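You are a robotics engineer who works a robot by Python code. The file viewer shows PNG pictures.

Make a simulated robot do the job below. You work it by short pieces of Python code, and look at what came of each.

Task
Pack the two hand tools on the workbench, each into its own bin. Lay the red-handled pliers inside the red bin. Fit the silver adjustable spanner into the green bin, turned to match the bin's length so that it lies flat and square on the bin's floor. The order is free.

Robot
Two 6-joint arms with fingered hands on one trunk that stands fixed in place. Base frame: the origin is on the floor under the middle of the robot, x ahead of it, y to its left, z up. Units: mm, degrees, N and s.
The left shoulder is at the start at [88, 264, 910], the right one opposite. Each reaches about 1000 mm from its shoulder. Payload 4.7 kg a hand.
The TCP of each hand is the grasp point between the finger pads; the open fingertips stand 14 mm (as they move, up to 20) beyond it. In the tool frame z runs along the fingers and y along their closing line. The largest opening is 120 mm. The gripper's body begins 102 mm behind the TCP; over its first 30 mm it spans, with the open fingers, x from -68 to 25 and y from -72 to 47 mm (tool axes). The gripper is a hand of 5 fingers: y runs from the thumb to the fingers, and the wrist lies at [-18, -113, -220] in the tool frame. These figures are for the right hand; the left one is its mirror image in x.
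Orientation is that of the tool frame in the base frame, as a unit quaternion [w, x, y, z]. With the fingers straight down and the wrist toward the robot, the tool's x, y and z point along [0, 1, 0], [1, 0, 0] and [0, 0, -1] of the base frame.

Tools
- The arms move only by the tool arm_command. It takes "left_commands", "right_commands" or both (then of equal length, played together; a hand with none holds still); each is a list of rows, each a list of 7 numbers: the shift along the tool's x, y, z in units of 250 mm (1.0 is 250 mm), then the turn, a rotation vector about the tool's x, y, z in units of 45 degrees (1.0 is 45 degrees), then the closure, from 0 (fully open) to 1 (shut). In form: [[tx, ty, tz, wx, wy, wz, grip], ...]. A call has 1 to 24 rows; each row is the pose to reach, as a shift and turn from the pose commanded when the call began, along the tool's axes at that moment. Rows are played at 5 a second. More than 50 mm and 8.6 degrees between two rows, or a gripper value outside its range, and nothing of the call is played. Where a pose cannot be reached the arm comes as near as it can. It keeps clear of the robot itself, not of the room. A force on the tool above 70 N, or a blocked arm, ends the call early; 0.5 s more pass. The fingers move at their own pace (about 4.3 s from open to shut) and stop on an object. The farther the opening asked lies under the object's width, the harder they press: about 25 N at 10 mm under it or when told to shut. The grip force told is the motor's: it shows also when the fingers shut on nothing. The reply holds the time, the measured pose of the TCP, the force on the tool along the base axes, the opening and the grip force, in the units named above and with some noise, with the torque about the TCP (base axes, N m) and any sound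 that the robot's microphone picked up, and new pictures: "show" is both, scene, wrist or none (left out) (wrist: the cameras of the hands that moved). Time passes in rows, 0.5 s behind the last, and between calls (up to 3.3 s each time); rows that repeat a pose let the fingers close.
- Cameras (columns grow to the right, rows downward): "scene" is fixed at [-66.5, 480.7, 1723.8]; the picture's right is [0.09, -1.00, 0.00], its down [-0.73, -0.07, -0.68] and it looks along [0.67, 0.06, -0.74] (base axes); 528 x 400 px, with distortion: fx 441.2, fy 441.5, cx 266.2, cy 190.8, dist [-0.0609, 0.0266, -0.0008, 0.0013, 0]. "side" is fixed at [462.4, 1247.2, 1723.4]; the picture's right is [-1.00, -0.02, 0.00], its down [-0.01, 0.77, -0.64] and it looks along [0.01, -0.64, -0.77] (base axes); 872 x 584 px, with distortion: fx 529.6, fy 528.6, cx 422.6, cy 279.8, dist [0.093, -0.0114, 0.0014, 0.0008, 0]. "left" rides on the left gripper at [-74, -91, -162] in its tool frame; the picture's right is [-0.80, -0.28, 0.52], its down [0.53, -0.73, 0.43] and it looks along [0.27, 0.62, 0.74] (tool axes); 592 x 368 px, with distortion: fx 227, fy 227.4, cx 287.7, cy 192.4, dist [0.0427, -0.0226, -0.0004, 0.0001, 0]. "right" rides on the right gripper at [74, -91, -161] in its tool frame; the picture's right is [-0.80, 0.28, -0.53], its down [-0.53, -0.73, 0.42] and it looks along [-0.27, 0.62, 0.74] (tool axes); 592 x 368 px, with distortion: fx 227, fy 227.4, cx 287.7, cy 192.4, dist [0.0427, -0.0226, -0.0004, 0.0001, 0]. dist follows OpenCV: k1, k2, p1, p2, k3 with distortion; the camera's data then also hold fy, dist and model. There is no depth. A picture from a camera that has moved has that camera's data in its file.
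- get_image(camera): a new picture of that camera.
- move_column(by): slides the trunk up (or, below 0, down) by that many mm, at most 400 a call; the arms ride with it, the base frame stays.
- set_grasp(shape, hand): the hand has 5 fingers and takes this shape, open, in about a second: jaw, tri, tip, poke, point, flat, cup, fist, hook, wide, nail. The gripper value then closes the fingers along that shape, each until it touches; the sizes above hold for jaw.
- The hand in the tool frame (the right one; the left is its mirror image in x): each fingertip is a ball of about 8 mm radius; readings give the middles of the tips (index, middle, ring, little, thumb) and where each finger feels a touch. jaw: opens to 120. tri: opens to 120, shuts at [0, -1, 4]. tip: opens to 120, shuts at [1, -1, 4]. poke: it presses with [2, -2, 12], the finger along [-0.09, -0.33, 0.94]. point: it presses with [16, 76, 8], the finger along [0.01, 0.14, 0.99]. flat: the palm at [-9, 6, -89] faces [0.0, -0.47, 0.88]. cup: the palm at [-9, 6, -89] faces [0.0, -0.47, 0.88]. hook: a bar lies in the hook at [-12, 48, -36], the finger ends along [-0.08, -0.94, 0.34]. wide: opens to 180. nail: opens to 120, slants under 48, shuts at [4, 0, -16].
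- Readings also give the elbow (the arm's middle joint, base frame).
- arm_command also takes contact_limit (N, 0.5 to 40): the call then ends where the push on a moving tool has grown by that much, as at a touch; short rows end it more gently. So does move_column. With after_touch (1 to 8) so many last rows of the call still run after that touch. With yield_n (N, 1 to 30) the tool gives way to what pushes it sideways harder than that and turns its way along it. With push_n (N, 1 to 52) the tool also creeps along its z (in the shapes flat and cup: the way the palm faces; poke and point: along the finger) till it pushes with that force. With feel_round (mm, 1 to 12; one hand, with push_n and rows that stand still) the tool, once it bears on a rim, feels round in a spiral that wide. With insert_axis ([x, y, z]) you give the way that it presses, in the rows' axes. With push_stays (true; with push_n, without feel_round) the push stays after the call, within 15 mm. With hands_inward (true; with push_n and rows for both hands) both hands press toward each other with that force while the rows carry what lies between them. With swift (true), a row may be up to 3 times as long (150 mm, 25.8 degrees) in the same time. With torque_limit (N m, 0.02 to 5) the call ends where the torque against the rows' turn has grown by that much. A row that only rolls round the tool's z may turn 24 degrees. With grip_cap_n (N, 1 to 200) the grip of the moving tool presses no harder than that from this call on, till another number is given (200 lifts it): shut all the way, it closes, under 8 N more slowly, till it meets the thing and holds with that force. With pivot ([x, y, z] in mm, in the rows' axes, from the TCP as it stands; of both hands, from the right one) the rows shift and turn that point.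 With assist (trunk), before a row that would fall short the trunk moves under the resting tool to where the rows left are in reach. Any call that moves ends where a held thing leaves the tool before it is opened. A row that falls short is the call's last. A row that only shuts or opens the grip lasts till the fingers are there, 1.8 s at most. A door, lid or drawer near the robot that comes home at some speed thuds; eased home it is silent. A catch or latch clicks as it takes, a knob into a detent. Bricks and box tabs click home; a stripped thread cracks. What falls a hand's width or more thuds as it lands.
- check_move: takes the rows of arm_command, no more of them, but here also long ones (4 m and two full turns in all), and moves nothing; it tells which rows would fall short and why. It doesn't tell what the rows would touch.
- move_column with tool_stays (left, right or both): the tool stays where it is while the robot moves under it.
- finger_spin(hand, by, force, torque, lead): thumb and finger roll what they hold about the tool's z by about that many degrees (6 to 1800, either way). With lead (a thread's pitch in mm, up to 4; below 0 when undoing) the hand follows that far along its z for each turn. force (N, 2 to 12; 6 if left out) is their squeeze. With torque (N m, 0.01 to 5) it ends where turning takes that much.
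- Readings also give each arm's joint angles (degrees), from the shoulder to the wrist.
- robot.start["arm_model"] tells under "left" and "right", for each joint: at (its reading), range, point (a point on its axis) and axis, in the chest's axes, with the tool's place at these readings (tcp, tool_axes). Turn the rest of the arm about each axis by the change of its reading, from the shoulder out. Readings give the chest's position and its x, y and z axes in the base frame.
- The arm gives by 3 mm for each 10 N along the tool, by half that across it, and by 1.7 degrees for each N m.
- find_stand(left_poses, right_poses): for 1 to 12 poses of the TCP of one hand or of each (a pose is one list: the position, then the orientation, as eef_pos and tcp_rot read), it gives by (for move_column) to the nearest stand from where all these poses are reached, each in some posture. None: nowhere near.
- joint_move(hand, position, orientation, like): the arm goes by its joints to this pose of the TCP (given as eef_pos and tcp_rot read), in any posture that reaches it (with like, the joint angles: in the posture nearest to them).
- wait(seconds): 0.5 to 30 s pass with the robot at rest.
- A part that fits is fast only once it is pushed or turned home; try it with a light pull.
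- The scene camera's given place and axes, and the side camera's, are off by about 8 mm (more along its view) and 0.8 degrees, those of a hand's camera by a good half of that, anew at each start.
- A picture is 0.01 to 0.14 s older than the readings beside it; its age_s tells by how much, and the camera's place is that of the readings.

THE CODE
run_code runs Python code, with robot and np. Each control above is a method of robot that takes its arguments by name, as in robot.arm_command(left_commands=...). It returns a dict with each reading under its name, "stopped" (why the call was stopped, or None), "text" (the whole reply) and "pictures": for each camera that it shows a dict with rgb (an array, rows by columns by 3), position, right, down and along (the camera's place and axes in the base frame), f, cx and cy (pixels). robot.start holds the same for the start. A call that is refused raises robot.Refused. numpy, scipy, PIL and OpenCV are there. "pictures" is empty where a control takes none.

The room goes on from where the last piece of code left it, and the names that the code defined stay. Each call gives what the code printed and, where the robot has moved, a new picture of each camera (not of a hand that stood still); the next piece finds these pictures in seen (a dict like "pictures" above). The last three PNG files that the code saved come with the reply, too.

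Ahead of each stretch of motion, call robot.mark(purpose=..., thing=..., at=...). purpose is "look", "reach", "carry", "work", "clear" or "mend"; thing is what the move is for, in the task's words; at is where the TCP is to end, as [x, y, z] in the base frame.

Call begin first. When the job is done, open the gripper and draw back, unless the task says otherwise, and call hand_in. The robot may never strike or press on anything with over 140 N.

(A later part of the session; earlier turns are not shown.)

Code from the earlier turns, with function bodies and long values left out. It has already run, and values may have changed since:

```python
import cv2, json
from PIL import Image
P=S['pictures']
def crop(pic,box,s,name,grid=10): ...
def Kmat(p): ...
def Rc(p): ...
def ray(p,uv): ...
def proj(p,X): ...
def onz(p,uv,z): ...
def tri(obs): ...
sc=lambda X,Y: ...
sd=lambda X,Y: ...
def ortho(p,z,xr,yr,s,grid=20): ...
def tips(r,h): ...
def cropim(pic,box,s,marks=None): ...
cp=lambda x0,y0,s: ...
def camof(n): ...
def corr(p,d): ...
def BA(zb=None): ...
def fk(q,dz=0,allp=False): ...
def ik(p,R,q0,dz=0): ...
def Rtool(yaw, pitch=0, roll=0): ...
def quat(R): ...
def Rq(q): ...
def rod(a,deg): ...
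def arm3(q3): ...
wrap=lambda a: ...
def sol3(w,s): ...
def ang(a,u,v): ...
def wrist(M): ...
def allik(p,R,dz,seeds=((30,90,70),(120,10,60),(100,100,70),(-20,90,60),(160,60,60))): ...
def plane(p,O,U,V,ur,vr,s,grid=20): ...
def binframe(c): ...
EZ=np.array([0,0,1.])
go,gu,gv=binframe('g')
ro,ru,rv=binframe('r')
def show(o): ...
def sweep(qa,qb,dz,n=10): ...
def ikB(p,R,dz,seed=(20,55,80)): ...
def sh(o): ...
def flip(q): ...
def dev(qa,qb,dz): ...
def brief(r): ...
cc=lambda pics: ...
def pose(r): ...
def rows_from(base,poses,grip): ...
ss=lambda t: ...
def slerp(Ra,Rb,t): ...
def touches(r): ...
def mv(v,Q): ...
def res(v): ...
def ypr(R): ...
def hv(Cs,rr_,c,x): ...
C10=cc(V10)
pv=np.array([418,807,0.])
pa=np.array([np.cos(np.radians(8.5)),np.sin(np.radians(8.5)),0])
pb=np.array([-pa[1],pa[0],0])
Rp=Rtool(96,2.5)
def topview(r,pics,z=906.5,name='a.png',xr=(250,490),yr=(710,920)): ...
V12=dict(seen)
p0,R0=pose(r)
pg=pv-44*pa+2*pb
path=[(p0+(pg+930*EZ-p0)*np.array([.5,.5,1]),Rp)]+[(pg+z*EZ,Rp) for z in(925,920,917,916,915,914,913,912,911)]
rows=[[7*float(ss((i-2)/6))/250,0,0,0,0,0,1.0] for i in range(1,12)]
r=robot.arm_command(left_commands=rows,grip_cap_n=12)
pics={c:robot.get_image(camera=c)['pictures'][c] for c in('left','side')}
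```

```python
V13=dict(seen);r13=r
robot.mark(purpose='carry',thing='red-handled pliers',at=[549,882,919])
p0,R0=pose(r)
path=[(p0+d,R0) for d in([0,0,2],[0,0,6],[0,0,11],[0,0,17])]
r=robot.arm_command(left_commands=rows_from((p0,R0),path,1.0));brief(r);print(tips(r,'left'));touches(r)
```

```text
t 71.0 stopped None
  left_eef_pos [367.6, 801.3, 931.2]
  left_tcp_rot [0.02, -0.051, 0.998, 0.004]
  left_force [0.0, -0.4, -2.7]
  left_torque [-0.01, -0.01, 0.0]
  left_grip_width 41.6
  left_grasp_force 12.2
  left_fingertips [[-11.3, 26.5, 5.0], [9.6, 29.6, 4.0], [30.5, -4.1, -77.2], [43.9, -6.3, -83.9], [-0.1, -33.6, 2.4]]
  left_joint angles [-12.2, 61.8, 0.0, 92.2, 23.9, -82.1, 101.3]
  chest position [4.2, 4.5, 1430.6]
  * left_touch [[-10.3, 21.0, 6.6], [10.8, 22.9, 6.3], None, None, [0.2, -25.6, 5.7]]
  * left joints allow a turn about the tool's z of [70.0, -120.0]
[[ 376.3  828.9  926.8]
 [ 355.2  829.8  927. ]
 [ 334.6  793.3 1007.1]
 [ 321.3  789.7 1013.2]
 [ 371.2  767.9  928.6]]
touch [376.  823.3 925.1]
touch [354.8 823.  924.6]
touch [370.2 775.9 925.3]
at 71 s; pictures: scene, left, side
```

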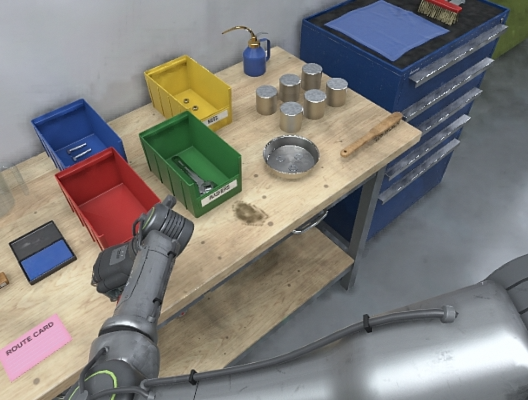

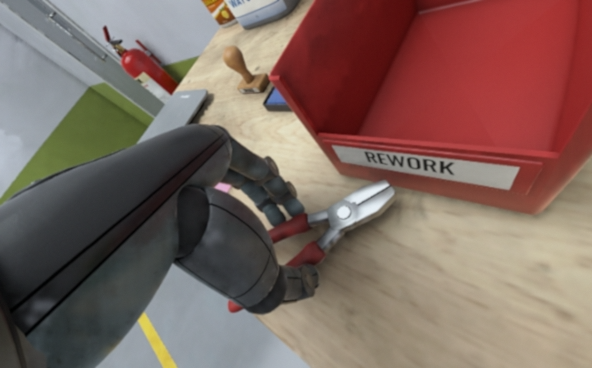

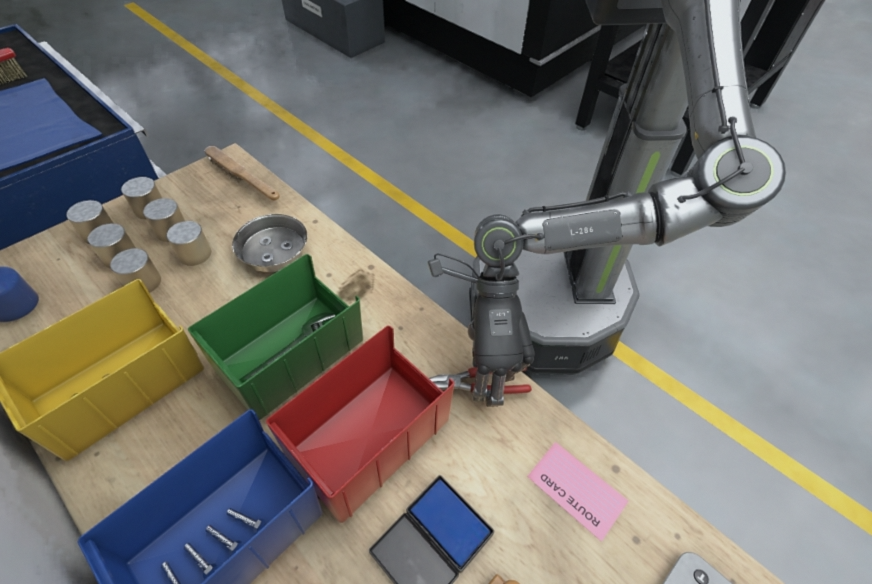

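```python
p0,R0=pose(r);a0=ypr(R0);print(a0)
pe=ro-7*ru-4*rv+1050*EZ
N=24;path=[]
for i in range(1,N+1):
    t=i/N;p=p0+(pe-p0)*ss((t-.33)/.67);p[2]=p0[2]+(1056-p0[2])*ss(t/.48)-6*ss((t-.8)/.2)
    path.append((p,Rtool(a0[0]+(133.6-a0[0])*ss((t-.35)/.65),a0[1]+(3-a0[1])*ss(t),a0[2]*(1-ss(t)))))
oo=[ikB(p,R,530) for p,R in path]
for (p,R),o in list(zip(path,oo))[1::2]: print(p,sh(o))
rows=rows_from((p0,R0),path,1.0)
ck=robot.check_move(left_commands=rows);print(ck['text'])
if ck['text'].startswith('every row') and all(o and o[0]>4 for o in oo):
    r=robot.arm_command(left_commands=rows);brief(r);touches(r)
    p,R=pose(r);print(ypr(R),(p-ro)@ru,(p-ro)@rv)
    pics=cc({c:robot.get_image(camera=c)['pictures'][c] for c in('left','side')})
    Image.fromarray(np.vstack([np.hstack([plane(pics[k],ro+z*EZ,ru,-rv,(-135,135),(-90,90),2.6) for k in('left','side')]) for z in(p[2]-8,1022)])).save('a.png')
```

```text
[95.9  2.3 -0.3]
[367.6 801.3 941.2] m 32 sv 202 [-13  63   0  93  25 -83 102]
[367.6 801.3 965.9] m 31 sv 197 [-14  66   0  96  28 -84 104]
[367.6 801.3 997.5] m 30 sv 185 [-15  71   0  99  33 -85 106]
[ 367.6  801.3 1028.2] m 31 sv 166 [-17  77   0 101  38 -84 109]
[ 375.9  804.9 1050.1] m 29 sv 156 [-16  79   0 101  41 -86 110]
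[ 396.5  813.9 1056. ] m 24 sv 169 [ -9  76   0  96  39 -91 107]
[ 425.5  826.5 1056. ] m 18 sv 181 [  0  71   0  89  34 -97 105]
[ 458.5  840.8 1056. ] m 13 sv 176 [  10   66    0   79   28 -102  102]
[ 491.4  855.2 1056. ] m 11 sv 154 [  20   61    0   67   20 -104  101]
[ 520.   867.6 1055.6] m 13 sv 122 [  30   58    0   53   13 -102  100]
[ 540.3  876.5 1052.3] m 17 sv  84 [ 38  55   0  39   7 -98 100]
[ 548.   879.8 1050. ] m 21 sv  62 [ 43  54   0  31   4 -94 100]
every row is in reach
left fingertips at the last pose, as now bent (base frame): [[538.0, 908.0, 1046.0], [521.0, 895.0, 1045.0], [527.0, 854.0, 1126.0], [518.0, 843.0, 1132.0], [571.0, 857.0, 1047.0]]
t 77.1 stopped None
  left_eef_pos [548.9, 879.7, 1050.9]
  left_tcp_rot [0.023, -0.372, 0.928, 0.006]
  left_force [0.4, -0.5, -2.7]
  left_torque [-0.02, -0.04, 0.0]
  left_grip_width 42.0
  left_grasp_force 11.9
  left_fingertips [[-10.6, 26.4, 4.9], [9.3, 27.5, 3.3], [30.5, -4.1, -77.2], [43.9, -6.3, -83.9], [-1.5, -33.3, 3.6]]
  left_joint angles [41.8, 54.9, 0.0, 32.6, 5.4, -95.3, 100.4]
  chest position [6.0, 5.2, 1430.5]
  * left_touch [[-10.3, 20.8, 6.6], [10.8, 22.1, 5.1], None, None, [-0.4, -27.1, 5.5]]
  * left joints allow a turn about the tool's z of [140.0, 0.0]
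touch [ 542.2  902.  1044.7]
touch [ 526.   888.4 1045.2]
touch [ 568.1  860.5 1045.6]
[133.7   2.7   0.3] -6.4280349407198845 -4.734218740955751
at 77 s; pictures: scene, left, side, a.png
```

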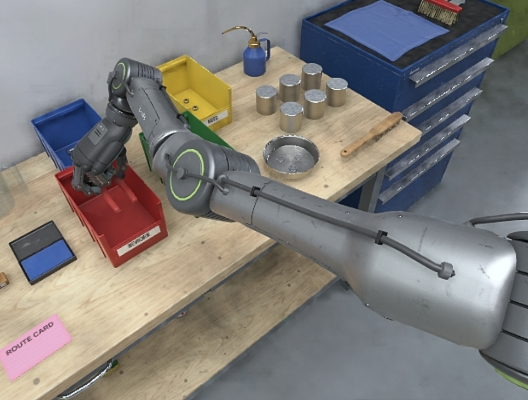

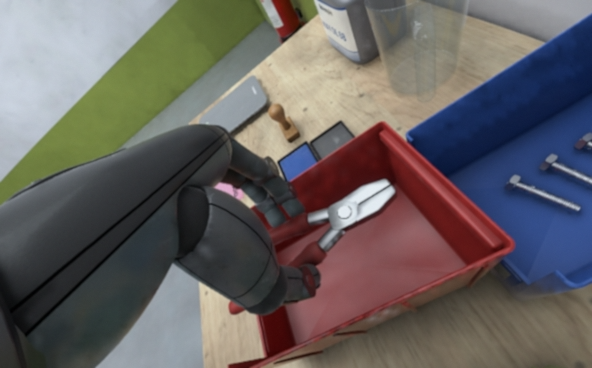

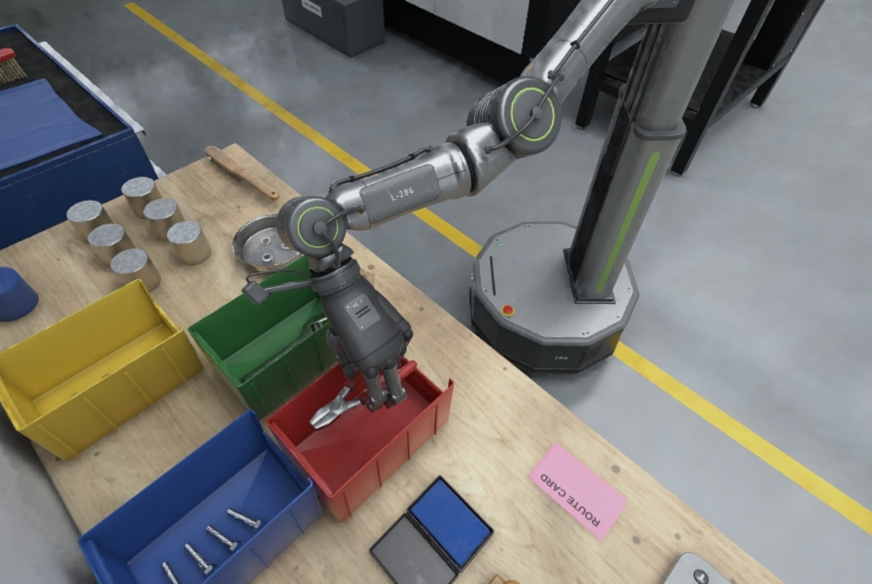

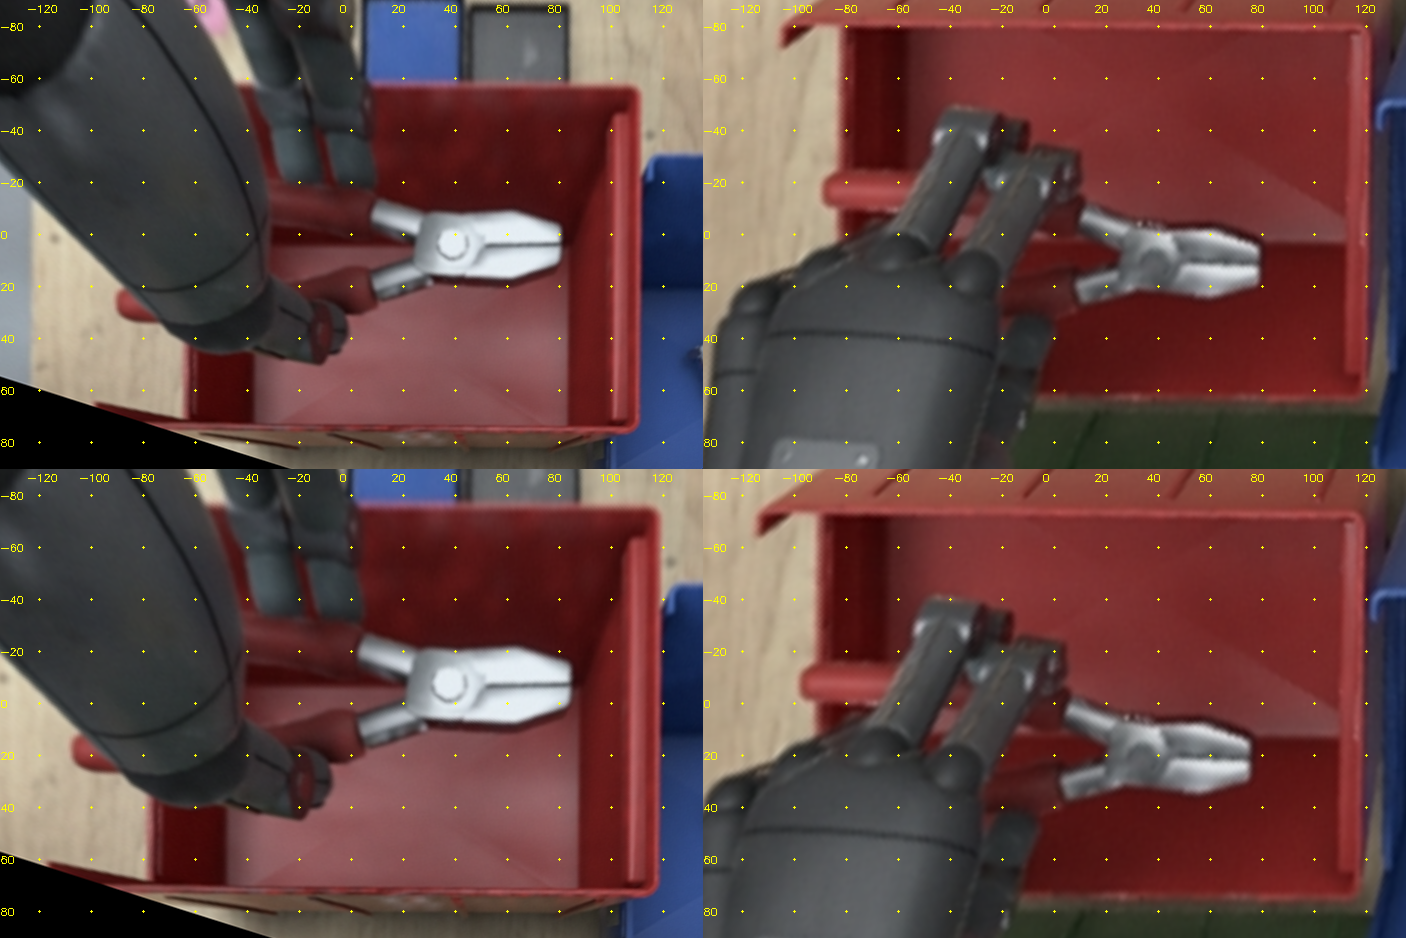

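```python
r=robot.move_column(by=-120);brief(r);touches(r)
p0,R0=pose(r)
if r['stopped'] is None and r['left_force'][2]<-1.2 and r['left_grip_width']>35:
    path=[(np.array([p0[0],p0[1],z]),R0) for z in(927,923,921,920,919,918,917,916,915,914)]
    r=robot.arm_command(left_commands=rows_from((p0,R0),path,1.0),contact_limit=3);brief(r);touches(r)
p,R=pose(r);print(ypr(R),(p-ro)@ru,(p-ro)@rv)
```

```text
t 79.2 stopped None
  left_eef_pos [546.3, 879.8, 931.7]
  left_tcp_rot [0.024, -0.373, 0.927, 0.007]
  left_force [-0.1, 0.2, -1.8]
  left_torque [0.02, 0.0, 0.04]
  left_grip_width 40.3
  left_grasp_force 12.1
  left_fingertips [[-10.6, 26.4, 4.9], [9.3, 27.5, 3.3], [30.5, -4.1, -77.2], [43.9, -6.3, -83.9], [0.0, -34.7, 3.9]]
  left_joint angles [41.7, 55.0, 0.0, 33.0, 5.6, -95.6, 100.4]
  chest position [5.2, 5.0, 1309.4]
  * left_touch [[-9.6, 19.7, 6.8], [10.9, 22.6, 4.8], None, None, [1.1, -26.6, 5.0]]
touch [539.8 900.9 925.3]
touch [523.  888.7 926.3]
touch [564.1 860.  926.8]
t 81.2 stopped stopped in row 7 (left hand): the force on the tool changed by as much as was asked; the commanded pose now lies on the row's line, as far along as the tool got
  left_eef_pos [547.8, 881.4, 919.6]
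  left_tcp_rot [0.023, -0.372, 0.928, 0.005]
  left_force [-0.6, 0.4, -0.9]
  left_torque [-0.03, -0.03, -0.01]
  left_grip_width 40.9
  left_grasp_force 12.5
  left_fingertips [[-10.6, 26.4, 4.9], [9.3, 27.5, 3.3], [30.5, -4.1, -77.2], [43.9, -6.3, -83.9], [-1.0, -34.5, 4.0]]
  left_joint angles [42.4, 54.3, 0.0, 30.2, 4.9, -93.3, 100.5]
  chest position [5.6, 4.9, 1309.3]
  * left_touch [[-10.6, 20.8, 7.5], [11.5, 20.7, 4.4], None, None, [-0.2, -27.1, 4.9]]
  * left joints allow a turn about the tool's z of [140.0, 0.0]
  * stopped in row 7 (left hand) the force on the tool changed by as much as was asked; the commanded pose now lies on the row's line, as far along as the tool got
touch [541.4 904.  912.4]
touch [525.4 888.6 914.5]
touch [566.9 862.1 914.9]
[133.7   2.7   0.4] -5.977319594619381 -2.7601732306421414
at 81 s; pictures: scene, right, left, side
```

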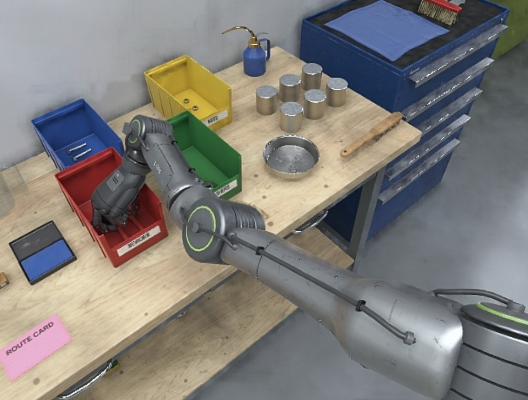

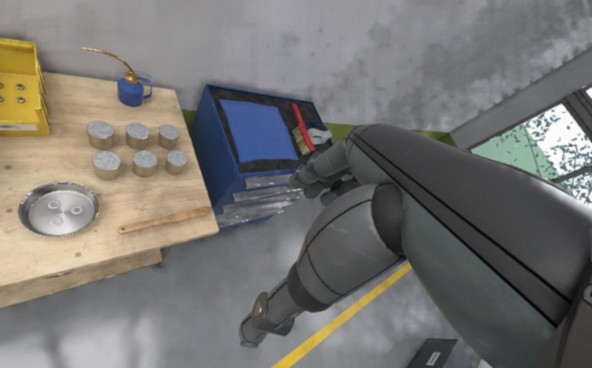

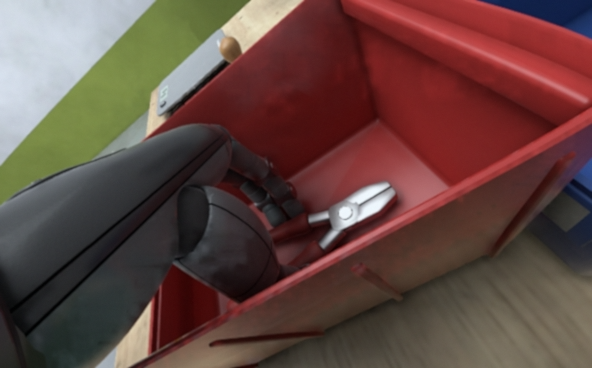

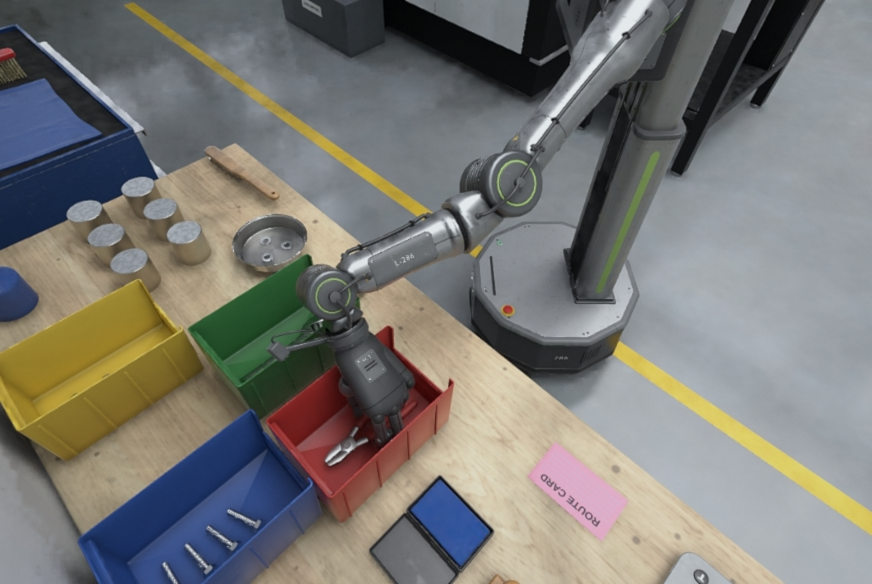

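```python
p0,R0=pose(r);a0=ypr(R0)
robot.mark(purpose='clear',thing='red-handled pliers',at=[548,881,1100])
path=[(p0,R0)]*4;gr=[.64,.60,.56,.53];N=13
for i in range(1,N+1):
    z=p0[2]+(1100-p0[2])*ss(i/N);k=ss((z-1045)/55)
    path.append((np.array([p0[0],p0[1],z]),Rtool(a0[0]-6*k,a0[1],a0[2])));gr.append(.53 if z<1080 else 0.)
rows=rows_from((p0,R0),path,gr)
ck=robot.check_move(left_commands=rows);print(ck['text'],sh(ikB(*path[-1],409)))
if ck['text'].startswith('every row'):
    r=robot.arm_command(left_commands=rows);brief(r);touches(r)
```

```text
every row is in reach
left fingertips at the last pose, as now bent (base frame): [[541.0, 907.0, 1095.0], [523.0, 896.0, 1096.0], [524.0, 855.0, 1176.0], [514.0, 845.0, 1181.0], [569.0, 853.0, 1095.0]] m  4 sv 106 [  45   64    0   48    8 -111   89]
t 87.0 stopped None
  left_eef_pos [547.8, 879.7, 1099.3]
  left_tcp_rot [0.022, -0.325, 0.946, 0.006]
  left_force [0.8, -0.6, 0.8]
  left_torque [-0.01, 0.0, -0.02]
  left_grip_width 119.3
  left_grasp_force 0.1
  left_fingertips [[-10.1, 65.6, 5.7], [9.9, 67.5, 5.3], [28.4, -8.4, -66.0], [42.5, -10.0, -74.2], [-0.1, -69.2, 2.1]]
  left_joint angles [44.6, 64.0, 0.0, 49.4, 8.5, -111.6, 89.6]
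  chest position [5.6, 4.9, 1309.3]
  * left joints allow a turn about the tool's z of [150.0, -20.0]
at 87 s; pictures: scene, left, side
```

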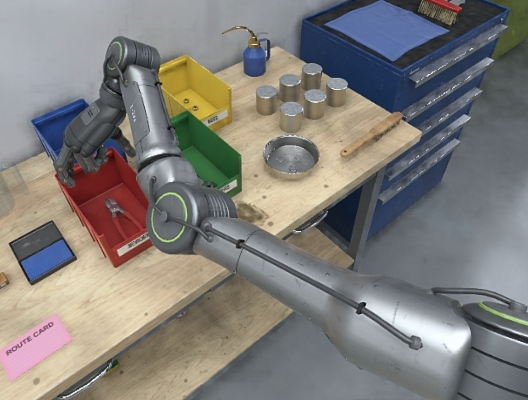

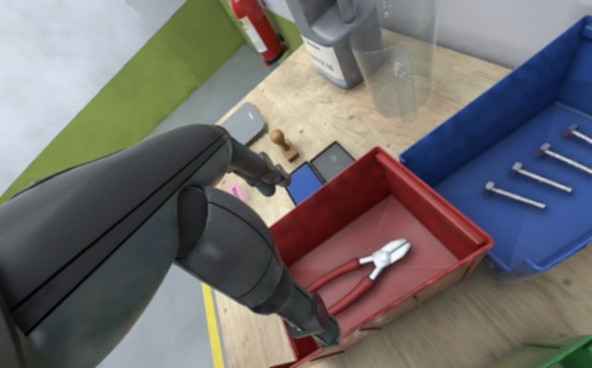

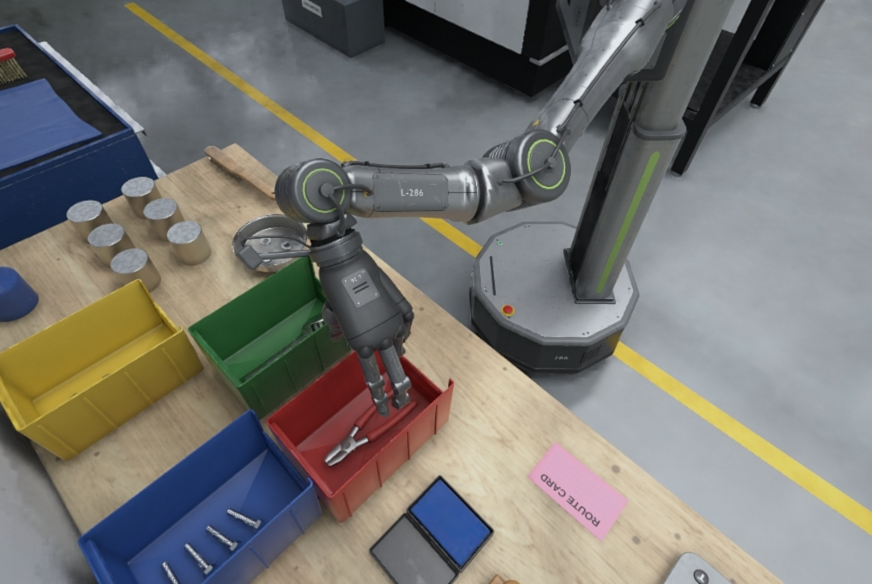

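```python
a=P['side']['rgb'].astype(float);b=seen['side']['rgb'].astype(float)
Image.fromarray(np.clip(np.abs(a-b*a.mean()/b.mean())*3,0,255).astype(np.uint8)).save('a.png')
Cf=cc(seen)
Image.fromarray(np.vstack([np.hstack([plane(Cf['side'],go+910*EZ,gu,-gv,(-135,135),(-90,90),2.6),plane(C10['scene'],go+910*EZ,gu,-gv,(-135,135),(-90,90),2.6)]),np.hstack([plane(Cf[k],ro+910*EZ,ru,-rv,(-135,135),(-90,90),2.6) for k in('side','left')])])).save('b.png')
```

```text
at 87 s; pictures: a.png, b.png
```

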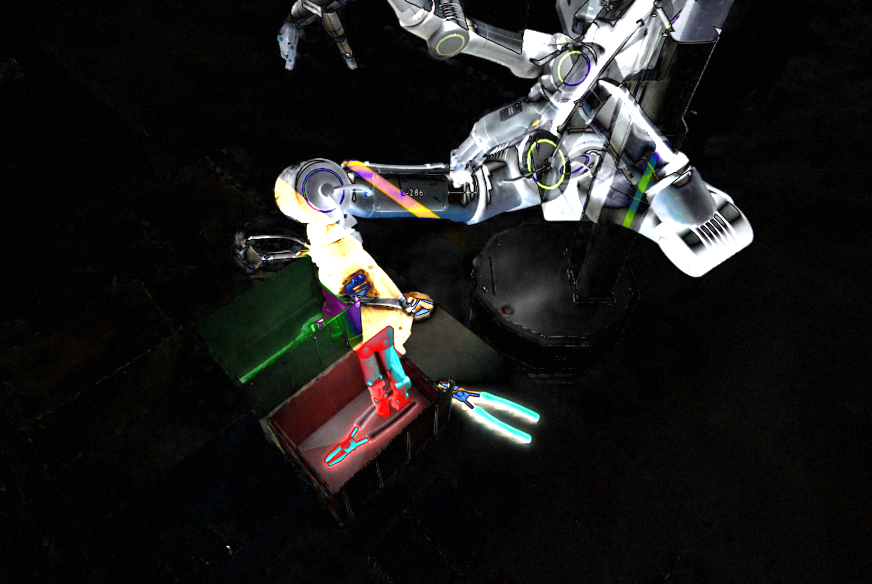

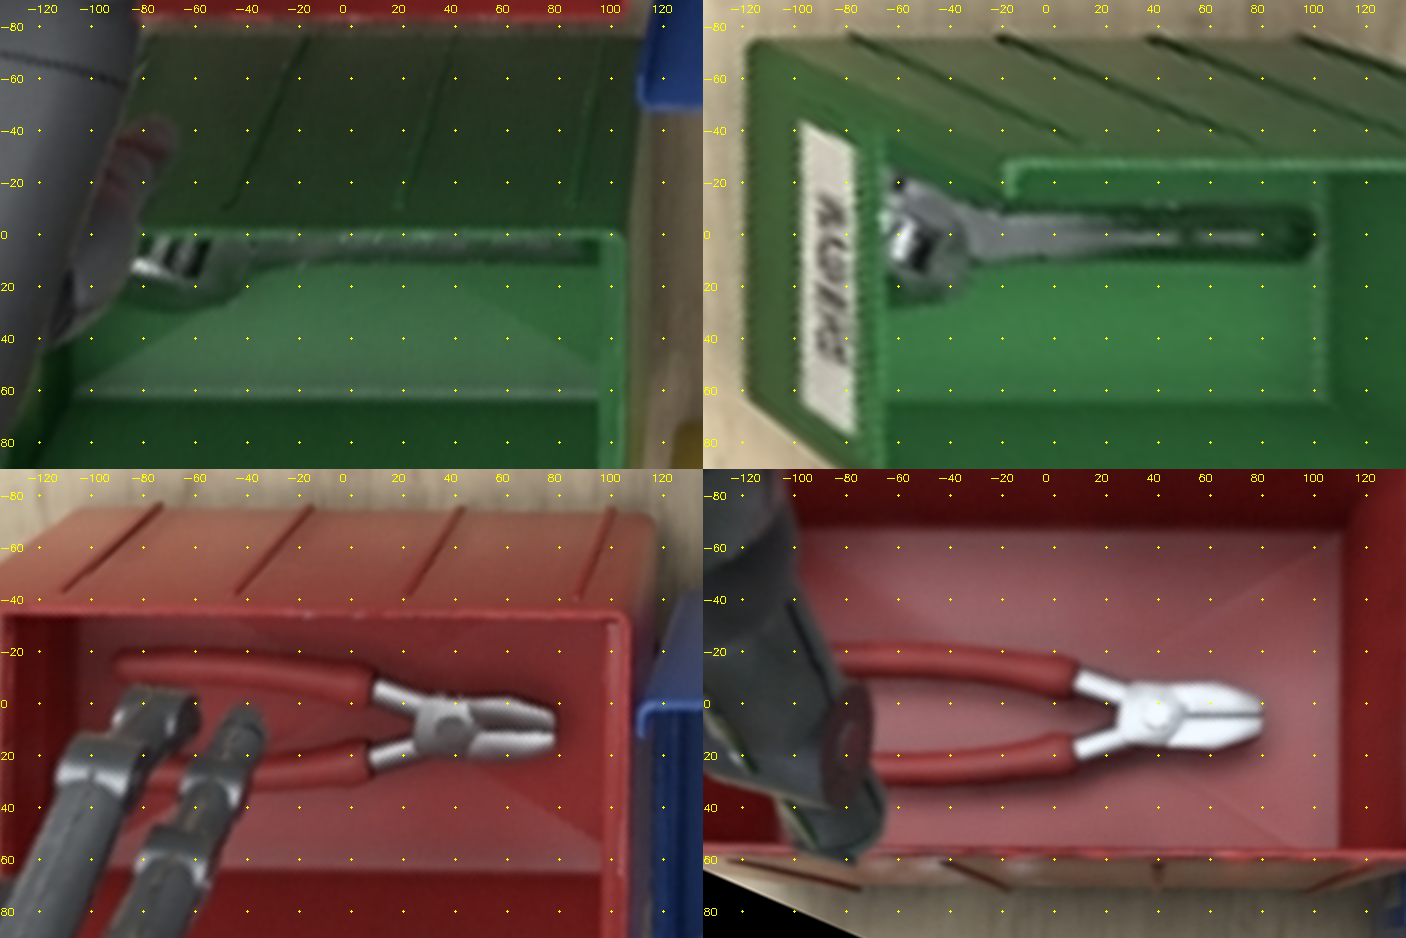

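Request:
hand_in()

```text
Handed in.
```

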